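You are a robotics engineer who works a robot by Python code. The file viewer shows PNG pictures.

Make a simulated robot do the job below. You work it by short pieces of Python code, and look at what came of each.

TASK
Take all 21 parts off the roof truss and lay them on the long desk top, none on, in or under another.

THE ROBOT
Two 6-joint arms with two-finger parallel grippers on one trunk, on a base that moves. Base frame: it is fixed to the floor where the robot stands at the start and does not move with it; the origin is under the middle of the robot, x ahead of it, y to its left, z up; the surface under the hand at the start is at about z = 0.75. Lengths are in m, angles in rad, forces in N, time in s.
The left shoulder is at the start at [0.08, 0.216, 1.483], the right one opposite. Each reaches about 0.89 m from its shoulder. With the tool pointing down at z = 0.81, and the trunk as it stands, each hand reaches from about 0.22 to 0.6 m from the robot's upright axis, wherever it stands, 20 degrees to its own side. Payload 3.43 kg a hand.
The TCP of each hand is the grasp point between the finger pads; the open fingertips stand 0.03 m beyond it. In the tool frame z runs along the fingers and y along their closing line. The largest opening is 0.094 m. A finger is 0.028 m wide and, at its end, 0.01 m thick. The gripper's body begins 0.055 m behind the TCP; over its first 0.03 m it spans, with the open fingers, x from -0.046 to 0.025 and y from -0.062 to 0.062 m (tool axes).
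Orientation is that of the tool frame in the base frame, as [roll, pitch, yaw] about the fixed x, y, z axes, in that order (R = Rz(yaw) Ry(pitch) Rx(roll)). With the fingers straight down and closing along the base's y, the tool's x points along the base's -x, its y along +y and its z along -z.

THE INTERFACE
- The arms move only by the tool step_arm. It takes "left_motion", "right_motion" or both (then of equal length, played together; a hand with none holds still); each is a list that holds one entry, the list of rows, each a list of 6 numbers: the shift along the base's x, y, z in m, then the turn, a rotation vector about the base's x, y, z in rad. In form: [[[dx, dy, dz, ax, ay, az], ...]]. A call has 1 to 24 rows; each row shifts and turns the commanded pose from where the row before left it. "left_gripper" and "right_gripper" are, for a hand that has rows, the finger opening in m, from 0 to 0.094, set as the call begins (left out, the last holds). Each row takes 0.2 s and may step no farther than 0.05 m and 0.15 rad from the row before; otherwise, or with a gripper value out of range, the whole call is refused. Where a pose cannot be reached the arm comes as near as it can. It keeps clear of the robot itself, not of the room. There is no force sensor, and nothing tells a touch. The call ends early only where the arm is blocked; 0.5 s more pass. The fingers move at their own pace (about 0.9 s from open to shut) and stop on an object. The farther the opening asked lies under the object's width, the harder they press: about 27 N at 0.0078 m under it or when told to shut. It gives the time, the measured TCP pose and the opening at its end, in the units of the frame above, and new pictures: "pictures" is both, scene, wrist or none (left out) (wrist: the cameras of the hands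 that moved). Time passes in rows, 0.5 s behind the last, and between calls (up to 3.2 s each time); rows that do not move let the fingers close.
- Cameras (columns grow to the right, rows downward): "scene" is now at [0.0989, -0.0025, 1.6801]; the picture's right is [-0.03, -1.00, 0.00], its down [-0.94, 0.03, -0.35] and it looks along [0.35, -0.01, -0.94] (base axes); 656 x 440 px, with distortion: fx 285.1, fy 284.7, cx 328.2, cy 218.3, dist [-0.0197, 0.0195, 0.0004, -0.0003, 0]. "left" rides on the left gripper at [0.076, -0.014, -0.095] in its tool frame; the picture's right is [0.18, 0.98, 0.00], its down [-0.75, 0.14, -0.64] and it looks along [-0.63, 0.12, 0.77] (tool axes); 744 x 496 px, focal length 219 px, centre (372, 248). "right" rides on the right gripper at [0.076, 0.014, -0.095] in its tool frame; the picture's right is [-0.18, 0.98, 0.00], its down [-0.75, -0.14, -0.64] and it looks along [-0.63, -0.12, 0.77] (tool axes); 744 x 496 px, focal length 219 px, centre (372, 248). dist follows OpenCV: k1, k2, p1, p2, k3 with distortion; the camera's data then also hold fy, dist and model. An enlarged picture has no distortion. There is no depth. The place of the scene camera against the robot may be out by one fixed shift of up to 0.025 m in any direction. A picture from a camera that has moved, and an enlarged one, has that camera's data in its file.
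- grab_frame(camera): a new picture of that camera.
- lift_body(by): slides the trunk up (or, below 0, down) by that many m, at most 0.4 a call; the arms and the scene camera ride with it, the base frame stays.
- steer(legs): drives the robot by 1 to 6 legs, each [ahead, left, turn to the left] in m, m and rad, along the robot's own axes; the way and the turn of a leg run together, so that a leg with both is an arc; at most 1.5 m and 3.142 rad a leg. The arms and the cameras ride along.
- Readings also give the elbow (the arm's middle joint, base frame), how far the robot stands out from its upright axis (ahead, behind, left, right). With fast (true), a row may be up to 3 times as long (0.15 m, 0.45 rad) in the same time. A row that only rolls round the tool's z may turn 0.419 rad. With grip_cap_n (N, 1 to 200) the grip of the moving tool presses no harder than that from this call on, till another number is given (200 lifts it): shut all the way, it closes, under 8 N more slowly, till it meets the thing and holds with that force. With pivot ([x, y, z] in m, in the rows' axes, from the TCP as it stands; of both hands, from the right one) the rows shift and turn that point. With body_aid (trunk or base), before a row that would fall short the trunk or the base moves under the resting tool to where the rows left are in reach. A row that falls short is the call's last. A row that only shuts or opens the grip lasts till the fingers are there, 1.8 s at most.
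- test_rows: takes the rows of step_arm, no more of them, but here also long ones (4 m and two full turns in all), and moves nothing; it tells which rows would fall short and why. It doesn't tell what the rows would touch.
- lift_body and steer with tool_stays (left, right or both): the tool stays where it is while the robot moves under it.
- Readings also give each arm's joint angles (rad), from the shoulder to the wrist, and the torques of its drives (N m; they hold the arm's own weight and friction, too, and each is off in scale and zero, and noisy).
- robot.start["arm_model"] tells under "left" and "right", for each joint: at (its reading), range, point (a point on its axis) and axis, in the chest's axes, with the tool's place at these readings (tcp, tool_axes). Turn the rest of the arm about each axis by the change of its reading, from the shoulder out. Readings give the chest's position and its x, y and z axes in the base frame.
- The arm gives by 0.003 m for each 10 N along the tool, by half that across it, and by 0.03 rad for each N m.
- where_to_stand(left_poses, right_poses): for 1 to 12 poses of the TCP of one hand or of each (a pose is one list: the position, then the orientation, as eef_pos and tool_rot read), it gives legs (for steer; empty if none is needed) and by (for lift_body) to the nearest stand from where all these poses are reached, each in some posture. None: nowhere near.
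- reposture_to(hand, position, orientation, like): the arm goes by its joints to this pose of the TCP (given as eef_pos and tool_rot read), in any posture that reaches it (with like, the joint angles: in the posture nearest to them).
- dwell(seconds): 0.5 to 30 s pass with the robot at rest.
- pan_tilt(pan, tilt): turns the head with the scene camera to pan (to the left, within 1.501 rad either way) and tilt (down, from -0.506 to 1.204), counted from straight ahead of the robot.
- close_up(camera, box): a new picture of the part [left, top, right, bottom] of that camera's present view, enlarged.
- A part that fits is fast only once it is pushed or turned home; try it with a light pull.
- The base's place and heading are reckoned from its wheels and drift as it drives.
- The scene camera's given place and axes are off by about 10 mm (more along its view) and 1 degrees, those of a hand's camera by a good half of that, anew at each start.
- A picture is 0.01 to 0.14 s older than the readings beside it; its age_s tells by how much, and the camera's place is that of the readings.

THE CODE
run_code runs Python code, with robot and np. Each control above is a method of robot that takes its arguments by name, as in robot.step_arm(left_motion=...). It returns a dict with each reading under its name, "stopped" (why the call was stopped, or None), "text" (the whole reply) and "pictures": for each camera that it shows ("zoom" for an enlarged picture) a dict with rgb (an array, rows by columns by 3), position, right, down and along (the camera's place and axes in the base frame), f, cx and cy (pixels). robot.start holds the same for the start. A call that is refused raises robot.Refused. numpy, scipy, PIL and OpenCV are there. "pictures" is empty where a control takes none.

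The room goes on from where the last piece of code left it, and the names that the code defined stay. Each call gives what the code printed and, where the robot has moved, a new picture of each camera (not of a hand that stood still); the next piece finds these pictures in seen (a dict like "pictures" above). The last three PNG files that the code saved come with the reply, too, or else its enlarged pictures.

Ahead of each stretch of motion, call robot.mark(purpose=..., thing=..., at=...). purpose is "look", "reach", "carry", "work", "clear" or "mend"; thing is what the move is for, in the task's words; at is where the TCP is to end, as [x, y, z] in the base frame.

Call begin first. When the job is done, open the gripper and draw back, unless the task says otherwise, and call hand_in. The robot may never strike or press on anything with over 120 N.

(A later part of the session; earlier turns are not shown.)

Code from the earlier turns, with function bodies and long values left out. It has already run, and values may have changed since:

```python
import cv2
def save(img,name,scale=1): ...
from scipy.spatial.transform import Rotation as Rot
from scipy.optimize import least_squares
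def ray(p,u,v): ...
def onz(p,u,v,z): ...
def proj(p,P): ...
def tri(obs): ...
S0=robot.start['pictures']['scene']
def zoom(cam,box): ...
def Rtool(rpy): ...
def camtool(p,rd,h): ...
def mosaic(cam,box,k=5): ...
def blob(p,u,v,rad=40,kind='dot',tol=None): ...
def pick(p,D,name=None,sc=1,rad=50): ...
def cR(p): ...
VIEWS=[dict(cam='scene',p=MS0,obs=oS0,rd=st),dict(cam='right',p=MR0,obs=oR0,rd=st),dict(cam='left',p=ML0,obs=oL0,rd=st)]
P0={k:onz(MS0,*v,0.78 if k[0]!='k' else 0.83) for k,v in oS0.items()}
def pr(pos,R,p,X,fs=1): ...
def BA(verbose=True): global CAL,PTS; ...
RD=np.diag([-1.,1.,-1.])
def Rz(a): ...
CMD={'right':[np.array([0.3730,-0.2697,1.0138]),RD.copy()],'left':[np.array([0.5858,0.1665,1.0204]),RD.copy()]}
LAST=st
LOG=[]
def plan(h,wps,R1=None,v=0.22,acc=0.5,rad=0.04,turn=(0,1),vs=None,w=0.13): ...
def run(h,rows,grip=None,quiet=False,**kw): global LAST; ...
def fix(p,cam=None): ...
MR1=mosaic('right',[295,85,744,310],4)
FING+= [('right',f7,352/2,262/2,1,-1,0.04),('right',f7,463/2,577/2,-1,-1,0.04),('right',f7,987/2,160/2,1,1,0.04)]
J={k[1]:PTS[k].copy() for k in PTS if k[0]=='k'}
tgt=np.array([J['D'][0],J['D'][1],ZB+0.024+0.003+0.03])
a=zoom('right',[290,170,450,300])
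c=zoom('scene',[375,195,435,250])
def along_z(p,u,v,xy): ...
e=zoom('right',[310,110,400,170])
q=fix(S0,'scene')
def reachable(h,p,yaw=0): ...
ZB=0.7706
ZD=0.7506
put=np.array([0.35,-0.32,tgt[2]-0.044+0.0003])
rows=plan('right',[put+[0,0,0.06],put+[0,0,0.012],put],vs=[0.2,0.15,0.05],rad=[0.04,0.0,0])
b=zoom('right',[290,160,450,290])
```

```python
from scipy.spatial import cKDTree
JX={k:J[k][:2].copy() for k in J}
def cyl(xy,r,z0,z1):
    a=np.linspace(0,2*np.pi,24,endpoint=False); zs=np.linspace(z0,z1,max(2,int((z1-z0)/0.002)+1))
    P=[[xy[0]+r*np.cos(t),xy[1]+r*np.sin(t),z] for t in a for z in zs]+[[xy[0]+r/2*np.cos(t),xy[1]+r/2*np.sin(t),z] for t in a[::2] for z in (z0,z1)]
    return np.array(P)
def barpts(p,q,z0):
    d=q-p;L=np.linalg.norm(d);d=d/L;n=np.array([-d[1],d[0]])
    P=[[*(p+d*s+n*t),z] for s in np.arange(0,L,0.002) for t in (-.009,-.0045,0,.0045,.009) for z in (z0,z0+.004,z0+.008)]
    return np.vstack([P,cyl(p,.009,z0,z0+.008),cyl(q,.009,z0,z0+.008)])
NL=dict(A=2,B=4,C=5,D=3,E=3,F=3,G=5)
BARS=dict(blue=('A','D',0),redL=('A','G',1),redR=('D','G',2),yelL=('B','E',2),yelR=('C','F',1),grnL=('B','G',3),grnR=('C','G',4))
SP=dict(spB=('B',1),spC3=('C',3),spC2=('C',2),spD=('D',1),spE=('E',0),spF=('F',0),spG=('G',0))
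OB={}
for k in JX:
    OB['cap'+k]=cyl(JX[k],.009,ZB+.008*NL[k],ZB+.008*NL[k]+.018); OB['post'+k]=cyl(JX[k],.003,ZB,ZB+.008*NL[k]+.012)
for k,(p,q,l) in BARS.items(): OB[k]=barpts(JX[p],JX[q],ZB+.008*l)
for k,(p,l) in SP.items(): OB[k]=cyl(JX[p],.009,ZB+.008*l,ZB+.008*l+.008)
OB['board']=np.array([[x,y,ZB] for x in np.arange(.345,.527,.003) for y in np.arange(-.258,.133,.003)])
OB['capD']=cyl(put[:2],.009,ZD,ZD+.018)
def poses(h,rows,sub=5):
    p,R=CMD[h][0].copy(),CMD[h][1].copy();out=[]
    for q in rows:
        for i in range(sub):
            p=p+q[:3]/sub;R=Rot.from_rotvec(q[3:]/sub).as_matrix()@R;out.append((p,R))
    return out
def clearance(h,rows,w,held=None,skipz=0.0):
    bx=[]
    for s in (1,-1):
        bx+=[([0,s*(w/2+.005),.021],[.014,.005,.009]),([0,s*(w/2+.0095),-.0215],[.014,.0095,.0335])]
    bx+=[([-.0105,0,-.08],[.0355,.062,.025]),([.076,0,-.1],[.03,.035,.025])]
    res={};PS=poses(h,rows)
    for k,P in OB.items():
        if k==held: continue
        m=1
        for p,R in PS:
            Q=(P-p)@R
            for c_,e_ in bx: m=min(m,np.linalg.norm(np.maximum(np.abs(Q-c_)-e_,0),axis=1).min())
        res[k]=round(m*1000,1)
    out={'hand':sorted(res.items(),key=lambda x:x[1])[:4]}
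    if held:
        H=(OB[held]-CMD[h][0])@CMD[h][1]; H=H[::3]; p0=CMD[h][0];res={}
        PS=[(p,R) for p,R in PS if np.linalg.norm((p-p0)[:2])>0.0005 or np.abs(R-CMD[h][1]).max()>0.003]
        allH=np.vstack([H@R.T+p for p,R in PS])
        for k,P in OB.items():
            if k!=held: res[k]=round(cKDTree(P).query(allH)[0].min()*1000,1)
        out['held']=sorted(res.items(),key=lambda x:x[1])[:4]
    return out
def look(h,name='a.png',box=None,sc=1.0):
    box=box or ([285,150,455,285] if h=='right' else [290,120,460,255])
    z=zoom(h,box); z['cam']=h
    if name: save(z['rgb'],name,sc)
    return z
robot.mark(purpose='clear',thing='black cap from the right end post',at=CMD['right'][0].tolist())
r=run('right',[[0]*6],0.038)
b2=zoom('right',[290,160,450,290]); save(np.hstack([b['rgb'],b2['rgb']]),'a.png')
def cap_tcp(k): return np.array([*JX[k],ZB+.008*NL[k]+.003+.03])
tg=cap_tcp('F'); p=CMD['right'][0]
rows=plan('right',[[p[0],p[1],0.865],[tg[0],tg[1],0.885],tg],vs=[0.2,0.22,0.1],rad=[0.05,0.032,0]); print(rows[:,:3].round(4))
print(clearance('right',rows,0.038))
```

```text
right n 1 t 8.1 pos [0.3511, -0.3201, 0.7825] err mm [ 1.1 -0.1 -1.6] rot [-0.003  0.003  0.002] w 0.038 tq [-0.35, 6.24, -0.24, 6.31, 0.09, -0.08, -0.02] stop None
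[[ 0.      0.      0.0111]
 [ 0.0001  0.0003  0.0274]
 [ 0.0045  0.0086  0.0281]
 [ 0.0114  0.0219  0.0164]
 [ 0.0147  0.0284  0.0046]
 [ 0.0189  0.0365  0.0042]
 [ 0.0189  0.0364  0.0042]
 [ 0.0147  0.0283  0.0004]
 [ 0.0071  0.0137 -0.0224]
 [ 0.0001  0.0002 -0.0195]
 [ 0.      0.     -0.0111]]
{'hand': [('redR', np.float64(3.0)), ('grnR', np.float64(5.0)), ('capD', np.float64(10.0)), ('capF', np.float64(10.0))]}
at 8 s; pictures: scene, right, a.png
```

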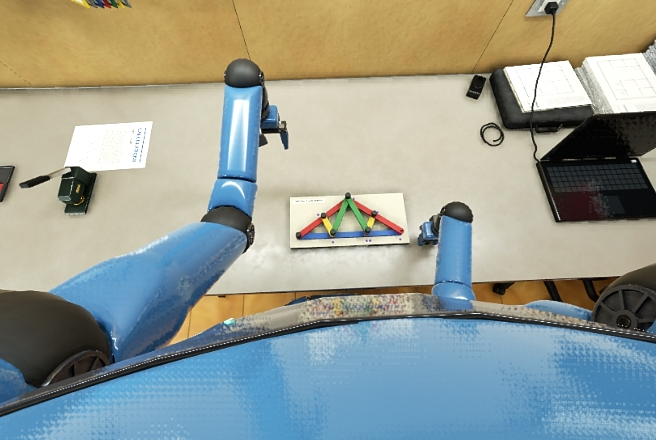

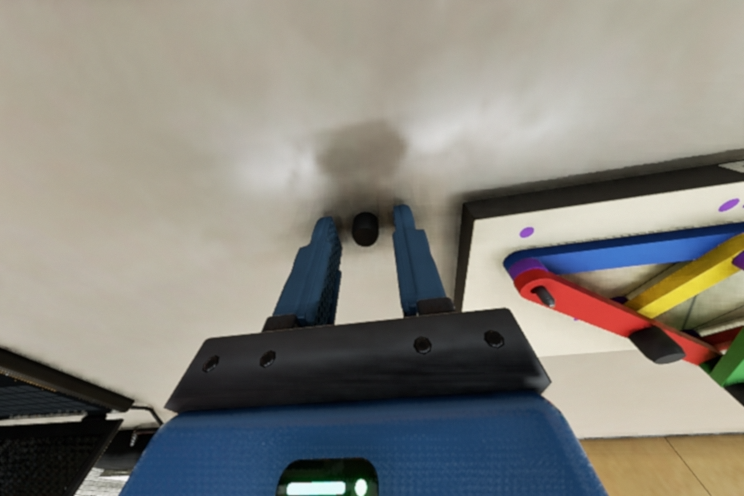

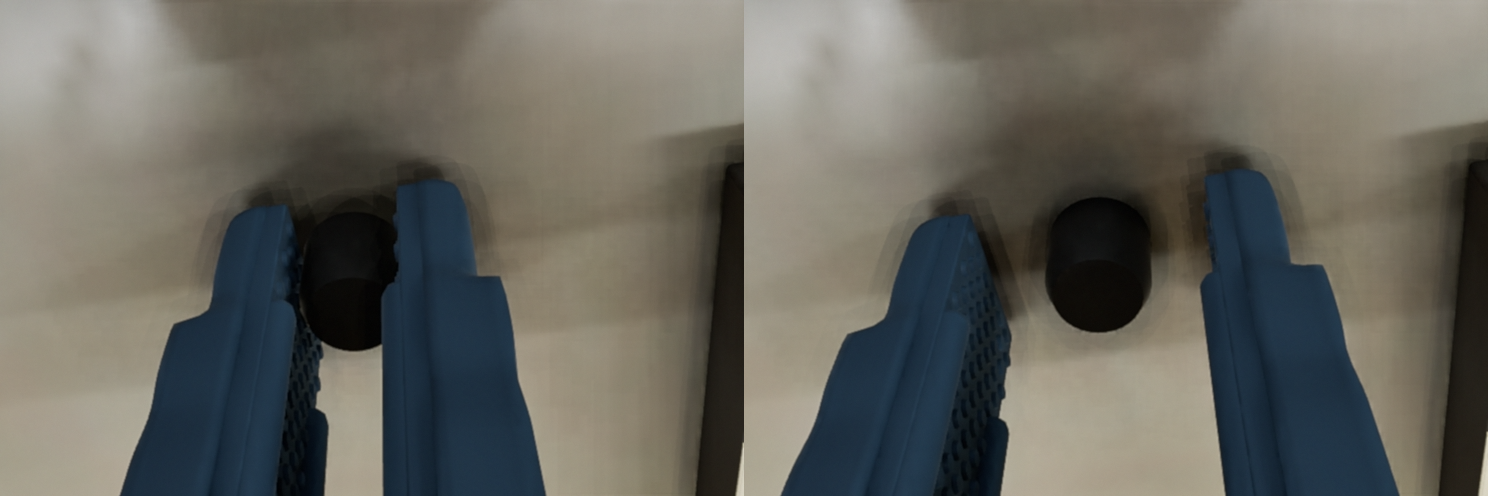

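```python
def boost(im,g=0.5): return (255*(im/255.)**g).astype(np.uint8)
def ring(p,im,c_,r_,col=(0,255,255)):
    a=np.linspace(0,2*np.pi,60); uv=proj(p,np.stack([c_[0]+r_*np.cos(a),c_[1]+r_*np.sin(a),c_[2]+0*a],1))
    cv2.polylines(im,[np.round(uv*16).astype(np.int32)],True,col,1,cv2.LINE_AA,4)
ims=[]
for z,xy,z0 in ((a,JX['D'],ZB+.024),(b,put[:2],ZD),(b2,put[:2],ZD)):
    q=fix(z,'right'); im=boost(z['rgb']).copy()
    ring(q,im,[*xy,z0],.009); ring(q,im,[*xy,z0+.018],.0075)
    ims.append(im[100:400,220:480]); print(z['position'])
save(np.hstack(ims),'a.png',2)
e=zoom('right',[440,170,560,330]); save(boost(e['rgb']),'b.png',1.5)
```

```text
[ 0.3042 -0.2128  0.9223]
[ 0.2751 -0.306   0.879 ]
[ 0.2759 -0.3059  0.8792]
at 8 s; pictures: a.png, b.png
```

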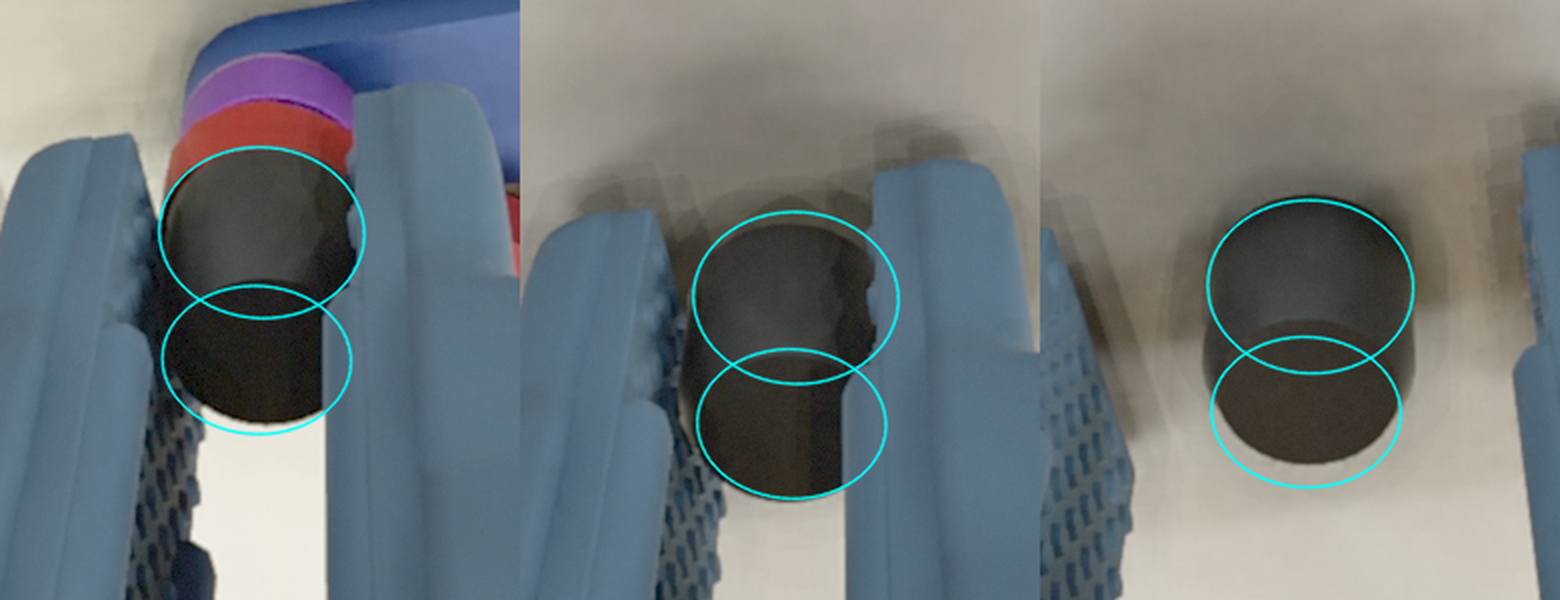

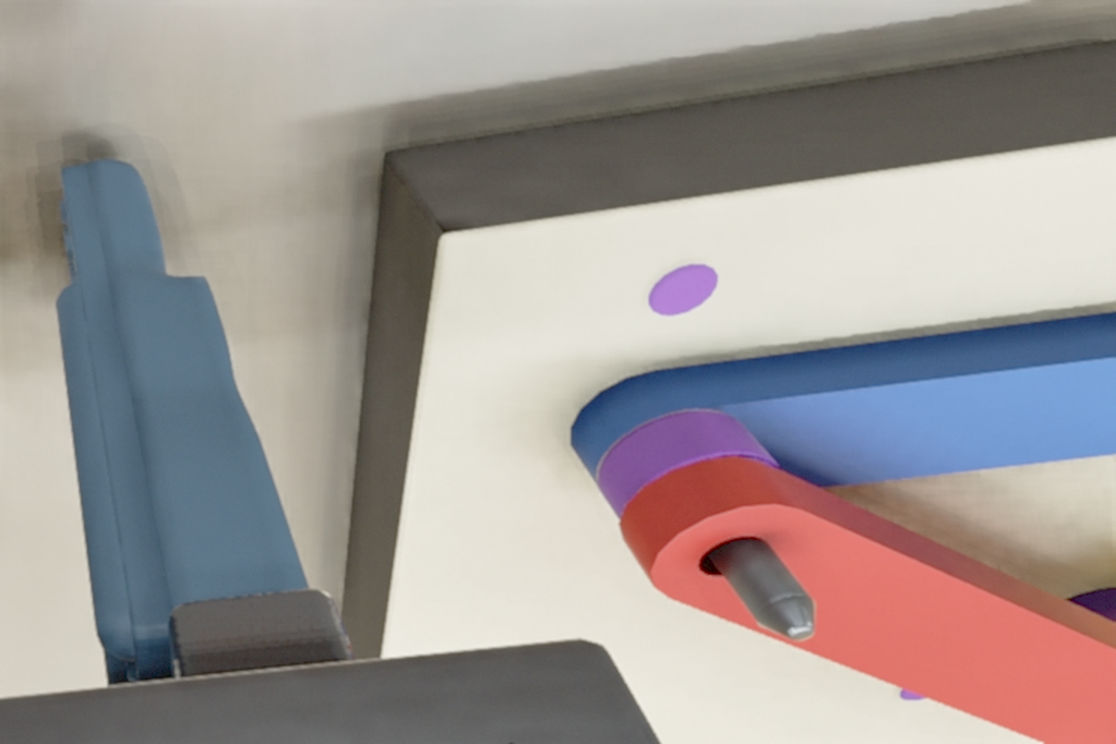

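```python
q=fix(e,'right')
print('c3',along_z(q,441/1.5,233/1.5,PTS['c3']),'b3',along_z(q,386/1.5,153/1.5,PTS['c3']),'dD',onz(q,683/1.5,290/1.5,ZB),PTS['dD'])
print('post tip',along_z(q,799/1.5,632/1.5,JX['D']))
robot.mark(purpose='reach',thing='black cap in the middle of the right rafter',at=tg.tolist())
r=run('right',rows)
z=look('right','a.png',sc=1.3)
s=zoom('scene',[395,200,465,255]); save(s['rgb'],'b.png',1.5)
```

```text
c3 [ 0.34524124 -0.25721907  0.77128809] b3 [ 0.34526092 -0.2572524   0.75129277] dD [ 0.35984771 -0.22630562  0.7706    ] [ 0.35811871 -0.22767657  0.77116275]
post tip [ 0.38009246 -0.22807026  0.80678601]
right n 11 t 10.6 pos [0.4417, -0.1455, 0.8279] err mm [1.4 0.1 0.3] rot [-0.001  0.003  0.002] w 0.038 tq [0.12, 8.5, -0.26, 5.5, 0.01, 0.37, -0.03] stop None
at 11 s; pictures: scene, right, a.png, b.png
```

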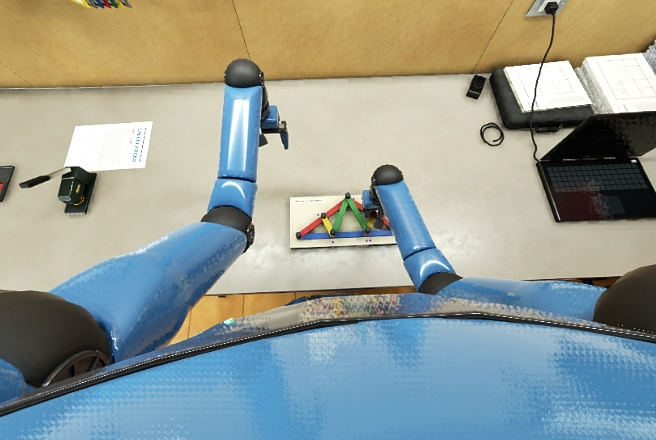

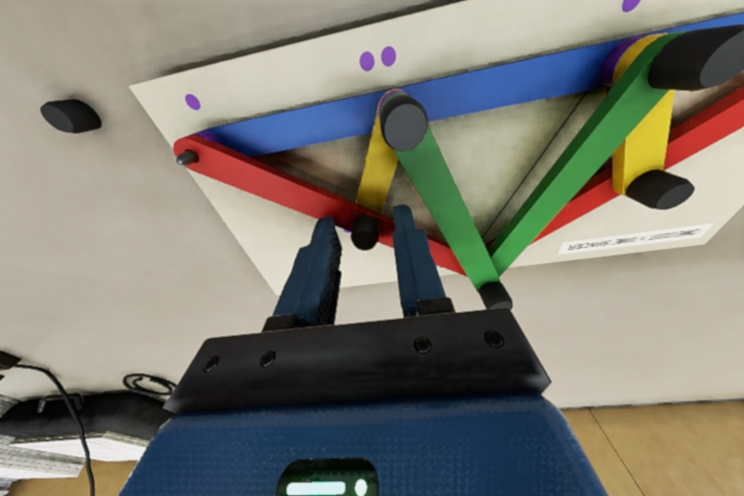

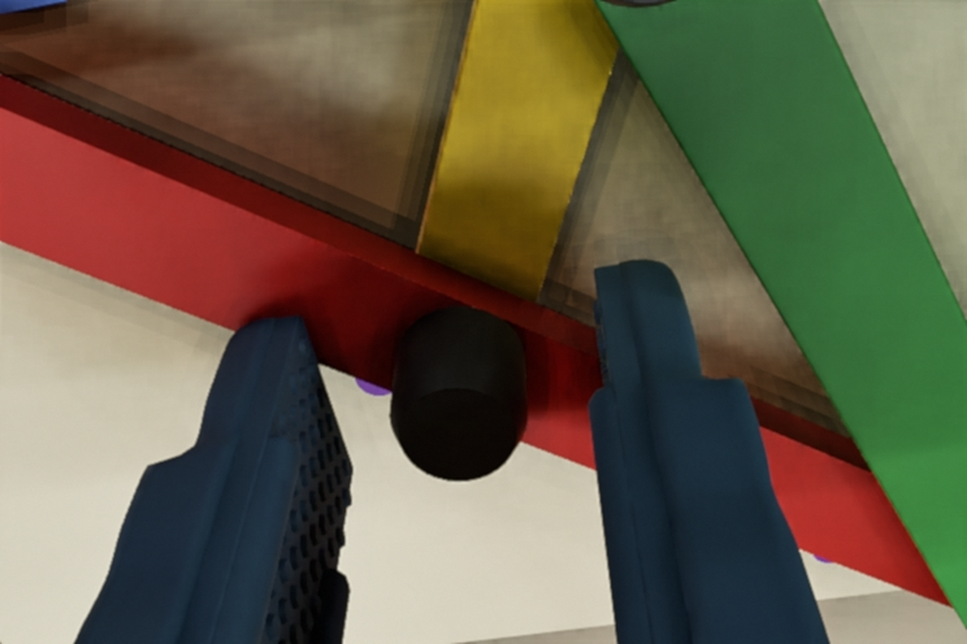

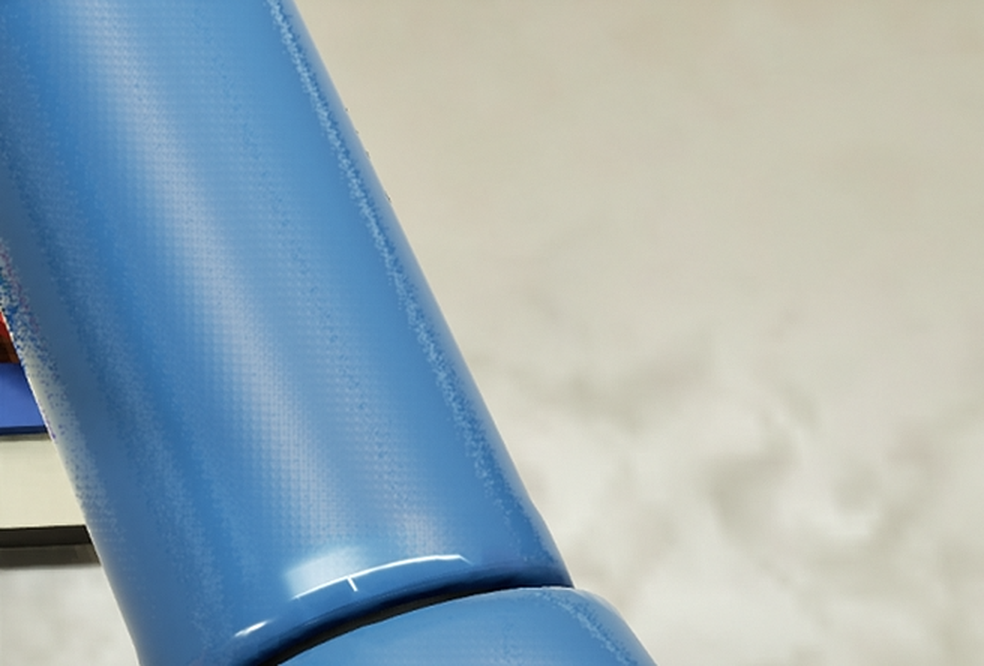

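```python
MR2=mosaic('right',[20,20,740,310],4); rd2=LAST
q=fix(MR2)
D={k:tuple(proj(q,PTS[k])[0]) for k in ['kC','kE','dC1','dC2','dD','c1','c3']}
D['kP']=(135,380)
oR2=pick(MR2,D,None,rad=130)
print({k:np.round(np.array(oR2[k])-D[k],1) for k in oR2})
e1=zoom('right',[25,85,125,150]); q1=fix(e1,'right'); im=boost(e1['rgb']).copy()
for z0,col in ((ZD,(0,255,255)),(ZD-.005,(255,255,0))):
    ring(q1,im,[*put[:2],z0],.009,col); ring(q1,im,[*put[:2],z0+.0175],.0075,col)
save(im,'a.png',1.5)
e2=zoom('right',[305,195,425,275]); save(boost(e2['rgb']),'b.png',2)
print(LAST['text'])
```

```text
{'kC': array([14.8,  0.7]), 'kE': array([12.7,  1.3]), 'dC1': array([10. ,  1.7]), 'dC2': array([10. ,  1.8]), 'dD': array([11.8,  2.2]), 'c1': array([0., 0.]), 'c3': array([0., 0.]), 'kP': array([11.4, 13.7])}
t: 10.6
left_eef_pos: [0.5861, 0.1661, 1.02]
left_tool_rot: [3.142, 0.002, -3.14]
left_grip_width: 0.0938
left_joint angles: [-0.096, 0.456, 0.0, 1.395, 0.0, -1.85, 0.096]
left_joint torques: [-0.19, 15.62, -0.25, 7.85, -0.04, 0.06, -0.03]
left_elbow: [0.2725, 0.1955, 1.1746]
right_eef_pos: [0.4417, -0.1455, 0.8279]
right_tool_rot: [-3.141, -0.003, -3.14]
right_grip_width: 0.038
right_joint angles: [-0.192, 0.068, 0.0, 1.332, 0.0, -1.401, 0.192]
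right_joint torques: [0.12, 8.5, -0.26, 5.5, 0.01, 0.37, -0.03]
right_elbow: [0.1406, -0.2025, 1.1235]
right joints allow a turn about the tool's z of: [2.793, -3.142]
trunk travel left (down, up): [-0.814, 0.026]
robot x, y, heading: [-0.0006, 0.0004, 0.002]
stands out: [0.632, 0.332, 0.304, 0.305]
chest position: [0.0004, 0.0006, 1.4826]
chest axes: [[1.0, 0.0, -0.0001], [0.0, 1.0, 0.0001], [0.0001, -0.0001, 1.0]]
head pan, tilt: [-0.035, 1.216]
at 11 s; pictures: a.png, b.png
```

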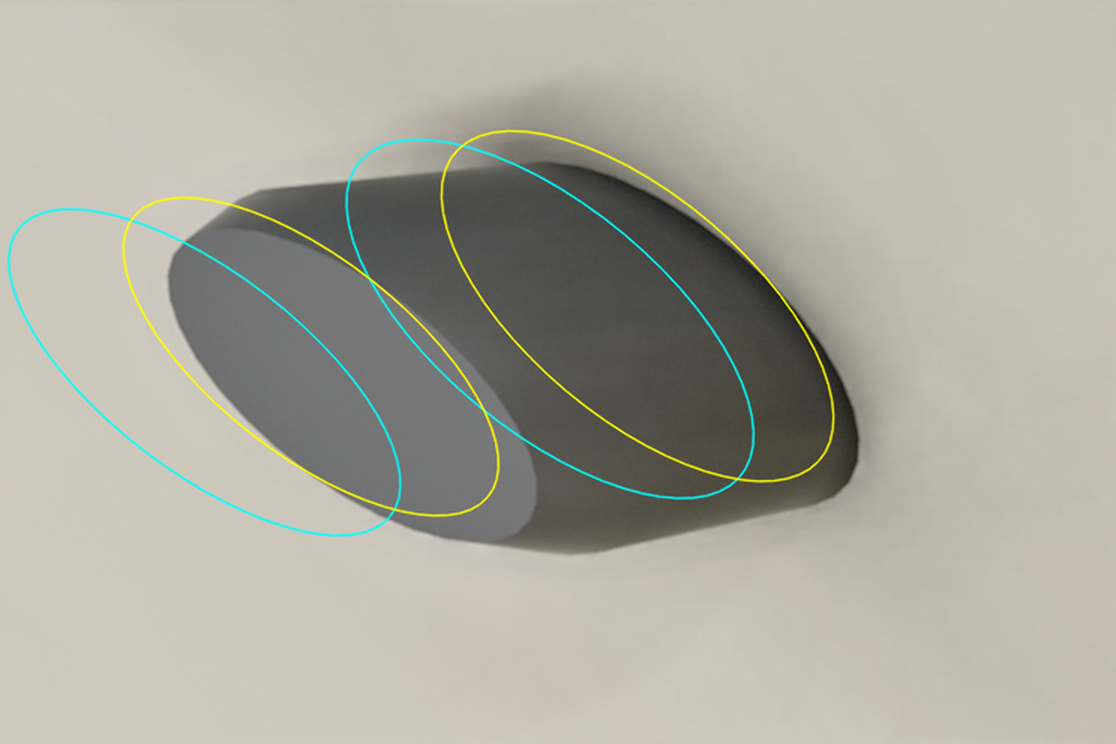

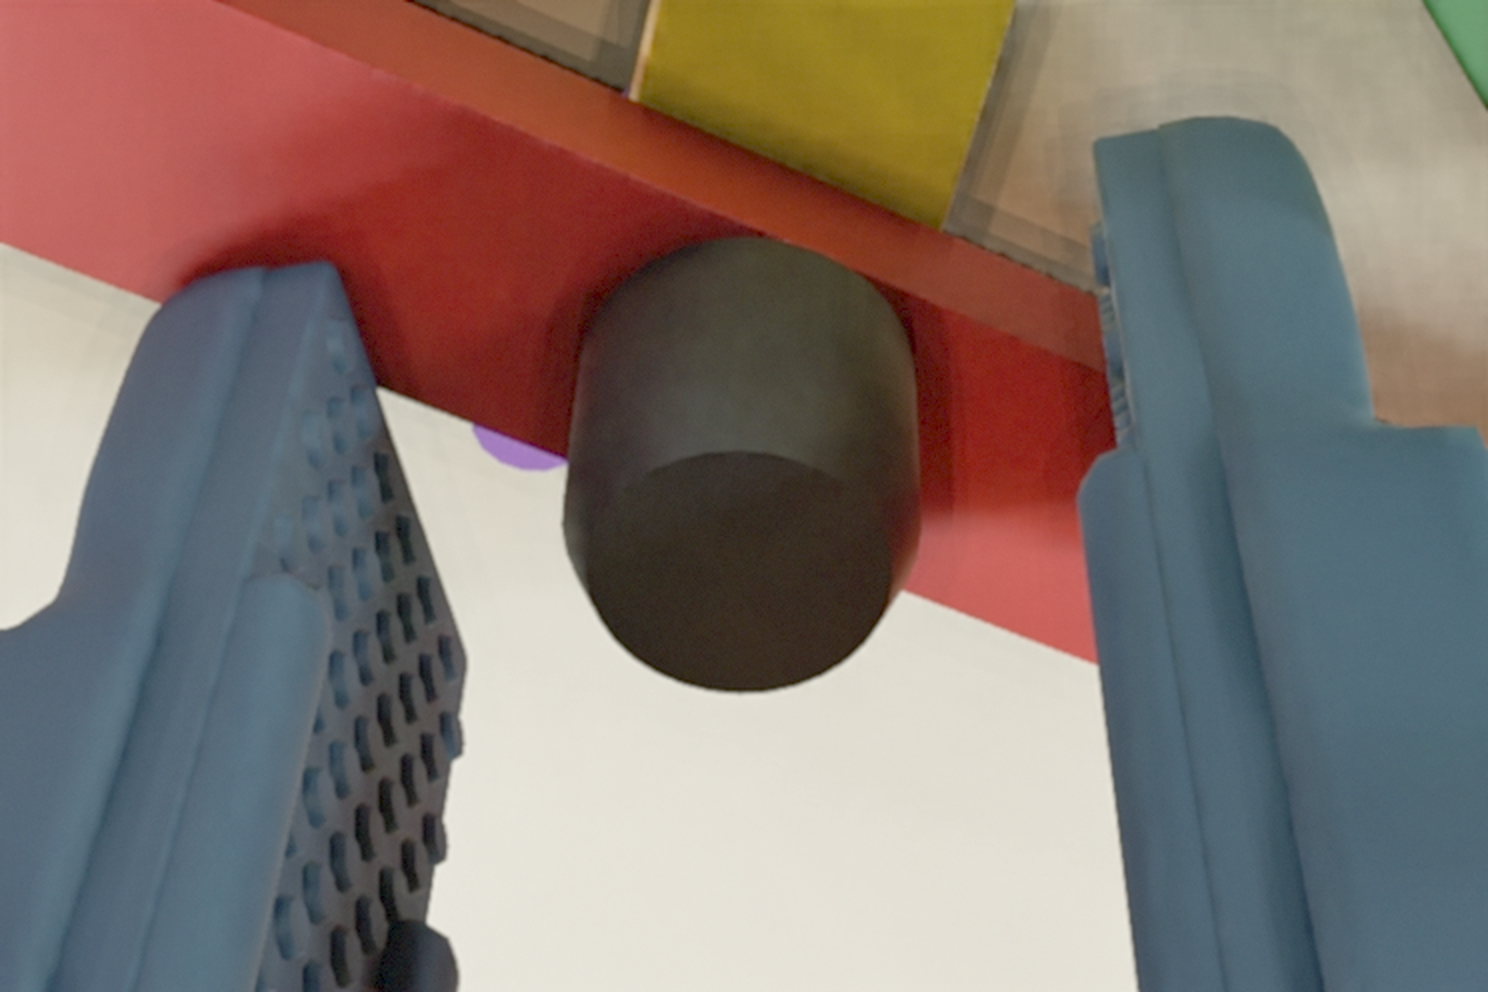

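```python
def pnp(q,obs,prior=True):
    R0=cR(q)
    def f(x):
        R=Rot.from_rotvec(x[3:]).as_matrix()@R0
        r=[(pr(q['position']+x[:3],R,q,PTS[k])-uv)/0.8 for k,uv in obs.items() if k in PTS]
        return np.r_[np.concatenate(r),x/np.array([.003]*3+[.006]*3)]
    s=least_squares(f,np.zeros(6),x_scale=.001,loss='soft_l1',f_scale=2)
    return s.x,s.fun[:-6]*0.8
def shifted(q,x):
    q=dict(q);R=Rot.from_rotvec(x[3:]).as_matrix()@cR(q);q['position']=q['position']+x[:3];q['right'],q['down'],q['along']=R.T;return q
ob={k:oR2[k] for k in ['kC','kE','dC1','dC2','dD']}
e3=zoom('right',[110,60,200,120]); e4=zoom('right',[660,205,744,261])
x,rs=pnp(fix(MR2),ob); print(x.round(4),rs.round(1))
q1=shifted(fix(e1,'right'),x)
print(MR2['position'],camtool(MR2,LAST,'right')['position'])
print('along',along_z(q1,352/1.5,385/1.5,put[:2]))
qb=fix(b2,'right')
print(tri([(q1,352/1.5,385/1.5),(qb,220+(1308-1040)/2,100+391/2)]))
print('c3 pred',proj(shifted(fix(e3,'right'),x),PTS['c3']))
save(e3['rgb'],'a.png')
```

```text
[-0.0001 -0.0011  0.     -0.001   0.0022 -0.0008] [-0.6  0.1  0.  -0.4  0.6  0.2  0.6  0.1 -0.4 -0.1]
[ 0.3668 -0.1302  0.9225] [ 0.075159    0.01536334 -0.09438407]
along [ 0.35071251 -0.32004192  0.76370439]
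(array([ 0.35088842, -0.31996066,  0.76400427]), [np.float64(0.00024638918524338613), np.float64(0.00024638918524317677)])
c3 pred [[141.30028991 202.91196651]]
at 11 s; pictures: a.png
```

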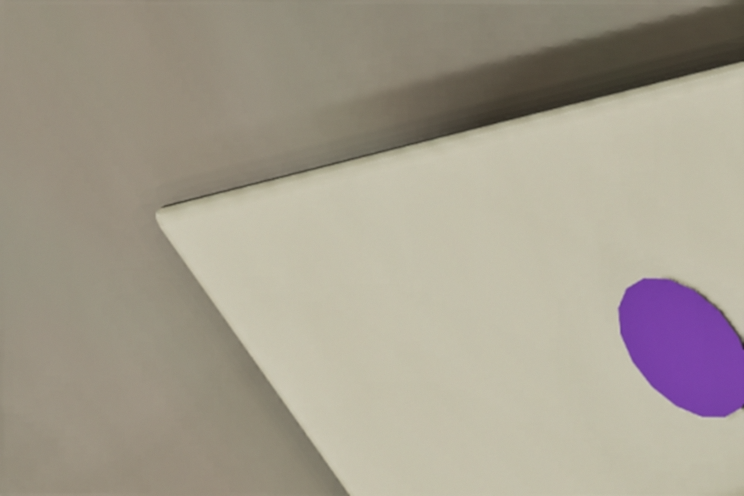

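```python
VIEWS.append(dict(cam='right',p=MR2,obs=ob,rd=rd2))
FING+= [('right',e2,332/2,262/2,1,-1,0.038),('right',e2,467/2,662/2,-1,-1,0.038),('right',e2,1094/2,141/2,1,1,0.038)]
P0.update(PTS)
g=BA()
for l in LOG: print(l[1].round(3),(l[2]*1000).round(1),l[3].round(3),l[4])
```

```text
cost 26.511618524272695 214
scene [-0.0168  0.0006  0.0137  0.0081 -0.0023  0.0133  0.0001]
right [ 0.0034 -0.0071 -0.0001  0.0099  0.0059 -0.0034  0.0009]
left [-0.0045  0.004  -0.0015 -0.0046  0.019   0.0032  0.0001]
g [7.711e-01 2.070e-02 1.340e-02 5.000e-04 3.000e-02] [0.0015 0.0016 0.0002 0.0002 0.0007]
c1 [0.5263 0.1325 0.7711] [0.0013 0.001  0.0015]
c2 [ 0.5242 -0.2574  0.7711] [0.0012 0.0007 0.0015]
c3 [ 0.3449 -0.2565  0.7711] [0.0009 0.0005 0.0015]
c4 [0.3465 0.1325 0.7711] [0.0012 0.001  0.0015]
dB [ 0.3588 -0.0068  0.7711] [0.0009 0.0007 0.0015]
dC1 [ 0.3584 -0.1172  0.7711] [0.0008 0.0004 0.0015]
dC2 [ 0.3584 -0.1282  0.7711] [0.0008 0.0004 0.0015]
dD [ 0.3581 -0.2274  0.7711] [0.0008 0.0005 0.0015]
dE [0.4574 0.0383 0.7711] [0.0011 0.0008 0.0015]
dF [ 0.4566 -0.163   0.7711] [0.001  0.0005 0.0015]
dG [ 0.5111 -0.0865  0.7711] [0.001  0.0006 0.0015]
kA [0.3808 0.103  0.8047] [0.0011 0.001  0.0016]
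kB [ 0.3804 -0.0073  0.8209] [0.0009 0.0007 0.0015]
kC [ 0.3801 -0.1173  0.8285] [0.0008 0.0004 0.0014]
kD [ 0.3799 -0.2274  0.8122] [0.0009 0.0004 0.0019]
kE [0.4407 0.0202 0.8127] [0.001  0.0008 0.0015]
kF [ 0.4402 -0.1451  0.8123] [0.0009 0.0005 0.0015]
kG [ 0.5005 -0.0626  0.8288] [0.001  0.0006 0.0015]
l1 [0.5168 0.1224 0.7711] [0.0013 0.0009 0.0015]
l2 [0.5163 0.0131 0.7711] [0.0012 0.0009 0.0015]
l3 [0.5024 0.0132 0.7711] [0.0011 0.0009 0.0015]
l4 [0.5028 0.1228 0.7711] [0.0012 0.0009 0.0015]
[('right', 'l3', array([-3.9, -0.7])), ('right', 'fing', array([-0.3, -8.3])), ('left', 'fing', array([-1.1,  4. ]))]
[[ 0.      0.     -0.      0.     -0.0001 -0.0001]
 [ 0.0002  0.0002  0.0003  0.0009 -0.0007  0.0004]
 [-0.0001  0.0002 -0.0002  0.0005  0.0002 -0.0001]
 [ 0.      0.0002  0.0001 -0.     -0.0002 -0.0001]
 [-0.0002 -0.0006 -0.0002 -0.0009  0.0008 -0.0005]]
[ 0.38  -0.228  0.878] [ 0.5 -0.8 -0.1] [-0.003  0.005  0.002] [-0.14, 5.61, -0.18, 7.24, 0.18, 0.0, -0.03]
[ 0.38  -0.228  0.828] [ 0.4 -0.9 -0.2] [-0.003  0.003  0.002] [-0.93, 5.38, -0.27, 6.6, 0.19, -0.04, 0.02]
[ 0.38  -0.228  0.828] [ 0.1 -0.2  0.3] [-0.001  0.003  0.002] [-1.01, 5.4, -0.19, 6.52, 0.39, -0.03, -0.01]
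[ 0.38  -0.228  0.848] [ 0.8  0.1 -0.1] [-0.001  0.003  0.002] [-0.37, 5.8, -0.09, 7.16, 0.1, -0.14, -0.04]
[ 0.38  -0.228  0.888] [-0.7 -0.2 -0.6] [-0.001  0.003  0.002] [-0.21, 6.24, -0.26, 6.86, 0.09, -0.13, -0.05]
[ 0.35  -0.32   0.784] [ 0.7 -0.9 -0.3] [-0.003  0.003  0.002] [-0.01, 5.54, -0.22, 6.53, 0.11, -0.04, -0.05]
[ 0.35  -0.32   0.784] [ 1.1 -0.1 -1.6] [-0.003  0.003  0.002] [-0.35, 6.24, -0.24, 6.31, 0.09, -0.08, -0.02]
[ 0.44  -0.146  0.828] [1.4 0.1 0.3] [-0.001  0.003  0.002] [0.12, 8.5, -0.26, 5.5, 0.01, 0.37, -0.03]
at 11 s; pictures: none, as the robot has not moved
```

```python
J={k[1]:PTS[k].copy() for k in PTS if k[0]=='k'}; JX={k:J[k][:2].copy() for k in J}
r=run('right',[[0,0,0.0025,0,0,0],[0]*6],0.0)
MR3=mosaic('right',[20,20,740,310],4)
q=fix(MR3); D={k:tuple(proj(q,PTS[k])[0]) for k in ['kC','kE','dC1','dC2','dD']}
ob3=pick(MR3,D,None,rad=130)
for M,o in ((MR2,ob),(MR3,ob3)):
    x,rs=pnp(fix(M),o); qq=shifted(fix(M),x); print(x.round(4),qq['position'].round(4),np.abs(rs).max().round(1))
e5=zoom('right',[305,195,425,275]); save(boost(e5['rgb']),'b.png',2)
```

```text
right n 2 t 11.4 pos [0.4416, -0.146, 0.8296] err mm [ 1.3 -0.4 -0.5] rot [ 0.    -0.    -0.001] w 0.0169 tq [-0.55, 9.02, -0.22, 6.55, 0.18, -0.23, -0.03] stop None
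[-0.0001 -0.0007 -0.0002 -0.0008  0.0012 -0.0005] [ 0.3618 -0.1265  0.9179] 0.1
[ 0.0013  0.001  -0.0002  0.0014  0.0016  0.0009] [ 0.3611 -0.1266  0.9194] 0.2
at 11 s; pictures: scene, right, b.png
```

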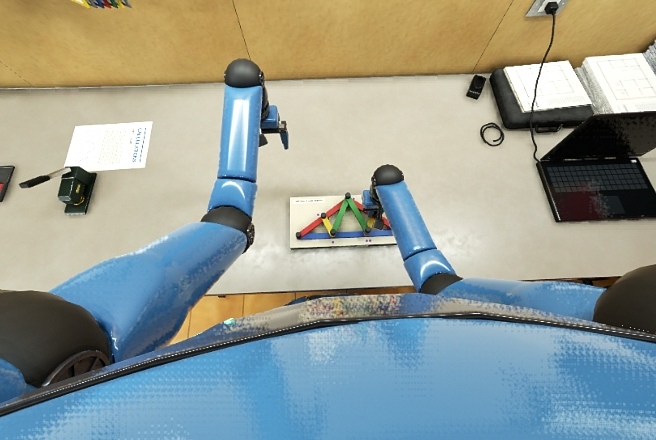

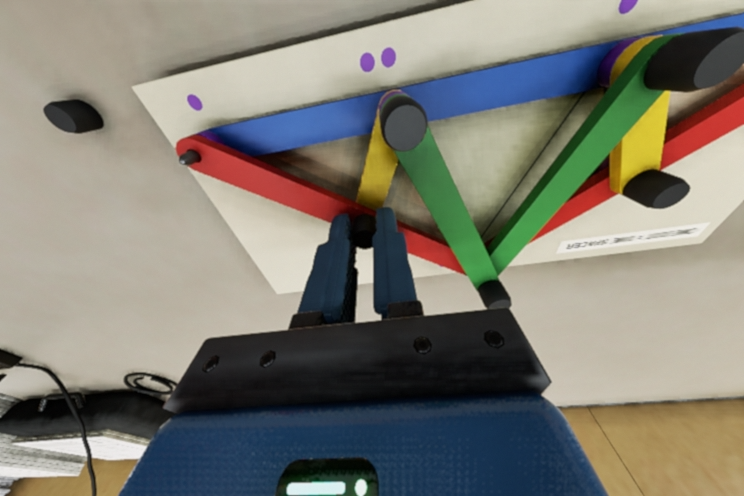

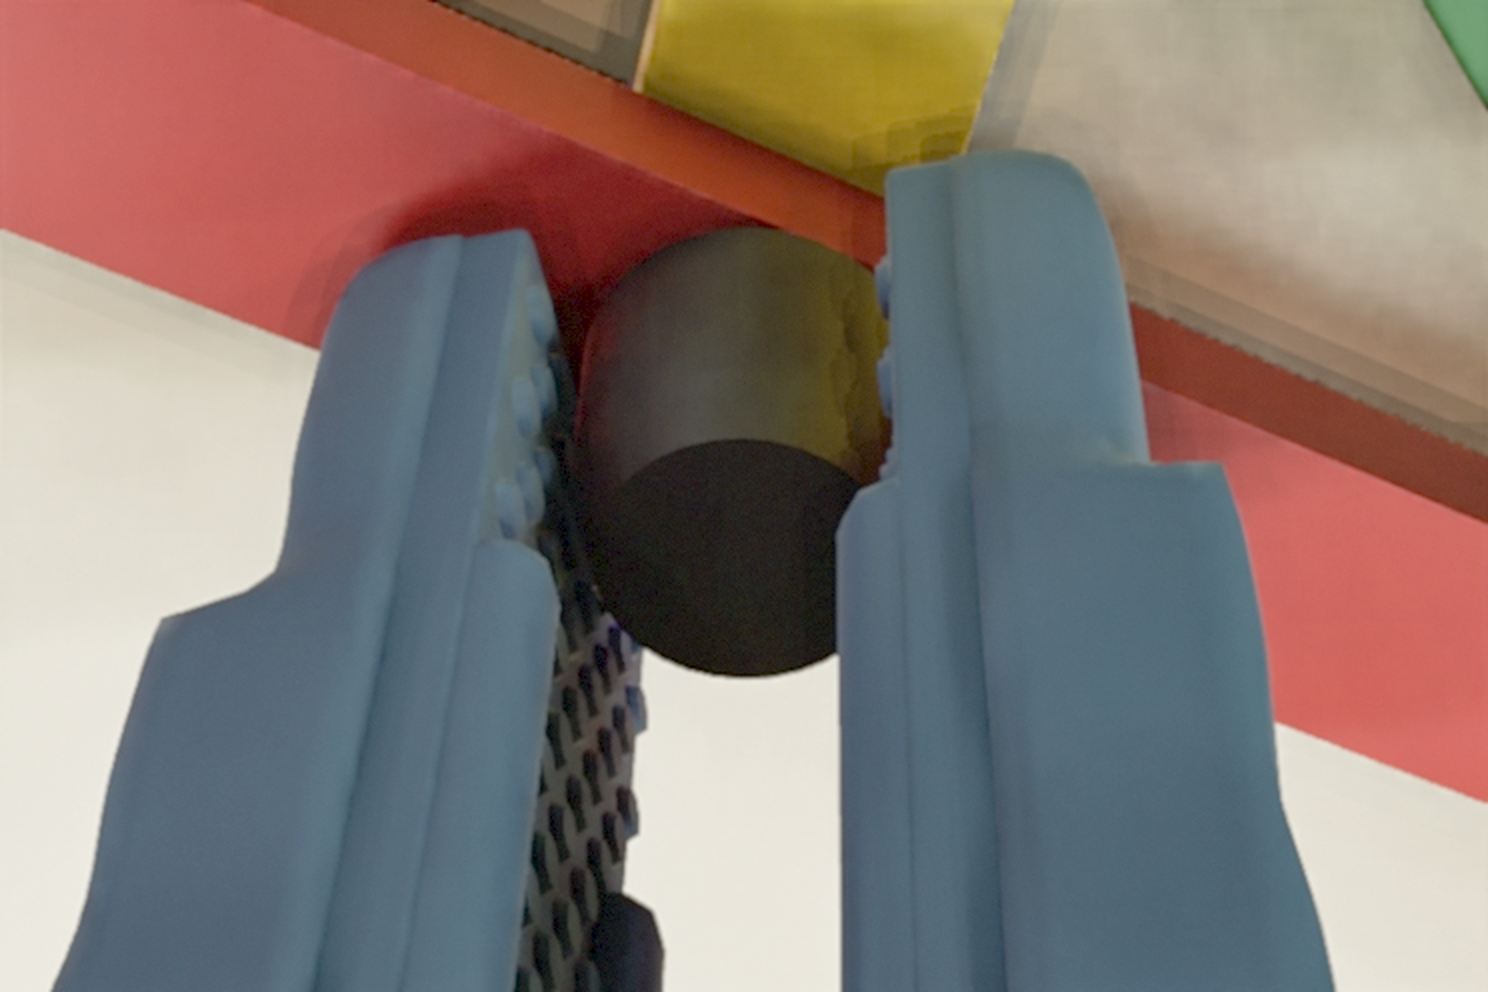

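```python
DZ=0.024; ZD=ZB-DZ
OB['capD']=cyl([0.351,-0.32],.009,ZD,ZD+.018)
PLACED={'capD':np.array([0.351,-0.32])}
def carry_rows(h,put,ztop,zfree,R1=None,vlift=0.07,zdn=0.055):
    p=CMD[h][0]
    wps=[[p[0],p[1],zfree],[p[0],p[1],ztop],[put[0],put[1],put[2]+zdn],[put[0],put[1],put[2]+0.01],put]
    return plan(h,wps,R1=R1,vs=[vlift,0.15,0.22,0.14,0.045],rad=[0,max(ztop-zfree,0.001),0.04,0,0],turn=(zfree-p[2]+0.005,-0.03) if R1 is not None else (0,1))
def moved(name,h,p0,R0):
    OB[name]=((OB[name]-p0)@R0)@CMD[h][1].T+CMD[h][0]; PLACED[name]=OB[name].mean(0)[:2]
def carry(h,name,thing,put,ztop,zfree,yaw=None,go=True,**kw):
    put=np.array(put,float); R1=None if yaw is None else Rz(yaw)@RD
    rows=carry_rows(h,put,ztop,zfree,R1,**kw)
    cl=clearance(h,rows,0.018,name); print(len(rows),cl)
    t=robot.test_rows(**{h+'_motion':[rows.tolist()]})['text']
    if 'every row' not in t: print(t); raise RuntimeError('reach')
    if not go: return rows
    p0,R0=CMD[h][0].copy(),CMD[h][1].copy()
    robot.mark(purpose='carry',thing=thing,at=put.tolist())
    r=run(h,rows); moved(name,h,p0,R0)
    return r
def letgo(h,thing,w=0.038):
    assert LAST[h+'_grip_width']>0.012
    a=look(h,None)
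    robot.mark(purpose='clear',thing=thing,at=CMD[h][0].tolist())
    run(h,[[0]*6],w); b=look(h,None)
    save(boost(np.hstack([a['rgb'],b['rgb']]),0.7),'rel.png')
thing='black cap from the middle of the right rafter'
carry('right','capF',thing,[0.40,-0.32,0.8296-0.048],0.885,0.848)
letgo('right',thing)
```

```text
11 {'hand': [('postF', np.float64(6.0)), ('redR', np.float64(7.4)), ('grnR', np.float64(13.6)), ('yelR', np.float64(15.4))], 'held': [('postF', np.float64(16.0)), ('redR', np.float64(28.0)), ('capD', np.float64(31.0)), ('postD', np.float64(33.5))]}
right n 11 t 14.2 pos [0.3996, -0.3198, 0.7823] err mm [-0.4  0.2  0.7] rot [ 0.     0.002 -0.001] w 0.0169 tq [-0.63, 7.94, -0.19, 6.41, 0.08, 0.01, -0.01] stop None
right n 1 t 15.0 pos [0.3999, -0.3197, 0.7827] err mm [-0.1  0.3  1.1] rot [ 0.     0.002 -0.001] w 0.0383 tq [-0.36, 8.84, -0.24, 6.1, 0.09, -0.03, -0.03] stop None
at 15 s; pictures: scene, right, rel.png
```

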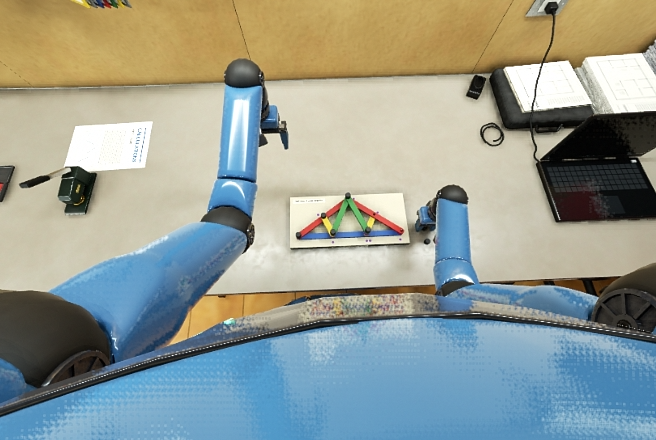

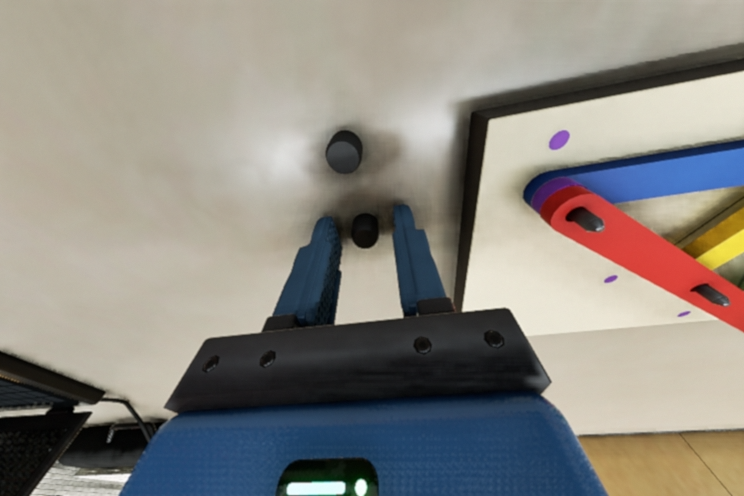

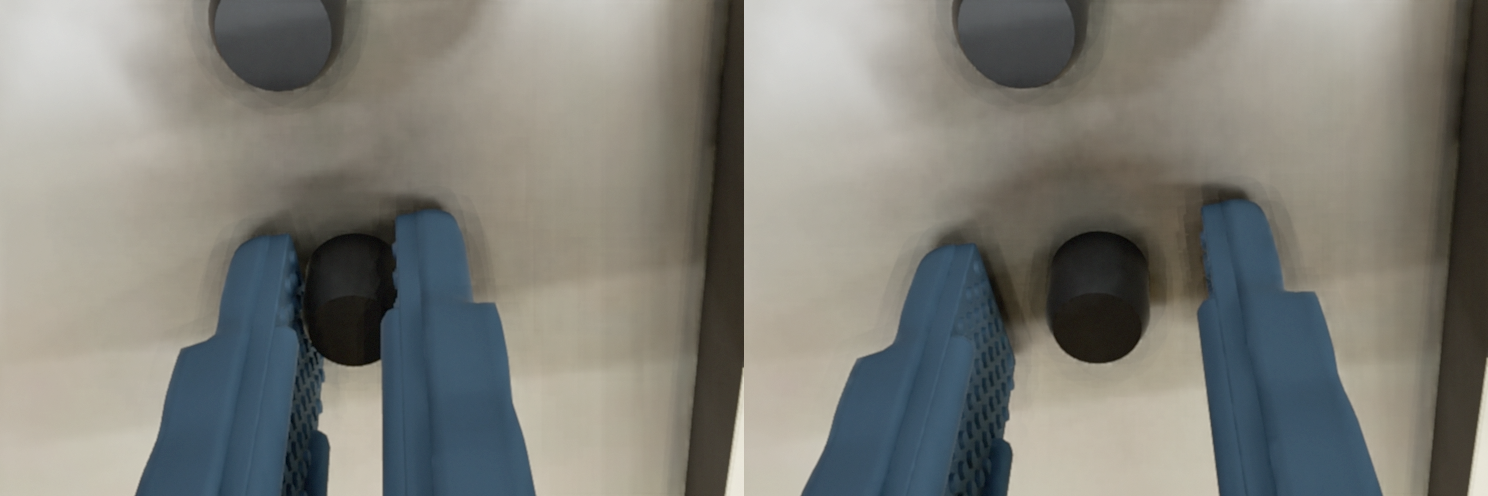

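```python
T0=0.804
def reach(h,thing,tg,yaw=0,w=0.038,zup=0.865,zov=0.89,go=True,rdn=0.028,stop_above=0):
    p=CMD[h][0]; tg=np.array(tg,float); R1=Rz(yaw)@RD; end=tg+[0,0,stop_above]
    turning=np.abs(R1-CMD[h][1]).max()>1e-3
    if stop_above and end[2]>=zov-1e-6: wps=[[p[0],p[1],zup],end];vs=[0.2,0.22];rad=[0.05,0]
    else: wps=[[p[0],p[1],zup],[tg[0],tg[1],zov],end+[0,0,0.01],end];vs=[0.2,0.22,0.11,0.06];rad=[0.05,rdn,0,0]
    rows=plan(h,wps,R1=R1,vs=vs,rad=rad,turn=(0.025,-max(zov-end[2]-0.015,0.001)) if turning else (0,1))
    print(len(rows),clearance(h,rows,w))
    t=robot.test_rows(**{h+'_motion':[rows.tolist()]})['text']
    if 'every row' not in t: print(t); raise RuntimeError('reach')
    if not go: return rows
    robot.mark(purpose='reach',thing=thing,at=tg.tolist())
    return run(h,rows,w)
def grip(h,name='grip.png'):
    a=look(h,None); r=run(h,[[0]*6],0.0); b=look(h,None)
    save(boost(np.hstack([a['rgb'],b['rgb']]),0.7),name)
    assert 0.0145<r[h+'_grip_width']<0.0195, r[h+'_grip_width']
def capz(k): return T0+.008*NL[k]+.002
thing='black cap at the foot of the right green bar'
reach('right',thing,[*JX['C'],capz('C')],zup=0.87,zov=0.90)
grip('right')
carry('right','capC',thing,[0.30,-0.32,capz('C')-.040-DZ],0.895,0.866)
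letgo('right',thing)
```

```text
11 {'hand': [('grnR', np.float64(6.3)), ('capC', np.float64(9.4)), ('capF', np.float64(10.0)), ('postC', np.float64(15.4))]}
right n 11 t 17.6 pos [0.3815, -0.1166, 0.8458] err mm [ 1.4  0.7 -0.2] rot [-0.002  0.002 -0.001] w 0.0383 tq [-0.6, 6.39, -0.17, 7.07, 0.12, 0.03, 0.0] stop None
right n 1 t 18.4 pos [0.3799, -0.1195, 0.8454] err mm [-0.2 -2.2 -0.6] rot [ 0.     0.002 -0.001] w 0.017 tq [-0.82, 6.46, -0.22, 6.76, 0.2, -0.1, 0.02] stop None
12 {'hand': [('postC', np.float64(5.4)), ('grnR', np.float64(7.3)), ('spC3', np.float64(15.3)), ('spC2', np.float64(23.3))], 'held': [('postC', np.float64(14.6)), ('grnR', np.float64(26.6)), ('capD', np.float64(32.9)), ('spC3', np.float64(34.6))]}
right n 12 t 21.2 pos [0.2997, -0.3197, 0.7812] err mm [-0.3  0.3 -0.8] rot [ 0.     0.002 -0.001] w 0.017 tq [-0.36, 3.98, -0.13, 6.46, 0.1, -0.08, -0.03] stop None
right n 1 t 21.9 pos [0.2999, -0.3197, 0.7809] err mm [-0.1  0.3 -1.1] rot [-0.002  0.002 -0.001] w 0.0382 tq [-0.36, 3.7, -0.24, 6.38, 0.09, -0.08, -0.01] stop None
at 22 s; pictures: scene, right, grip.png, rel.png
```

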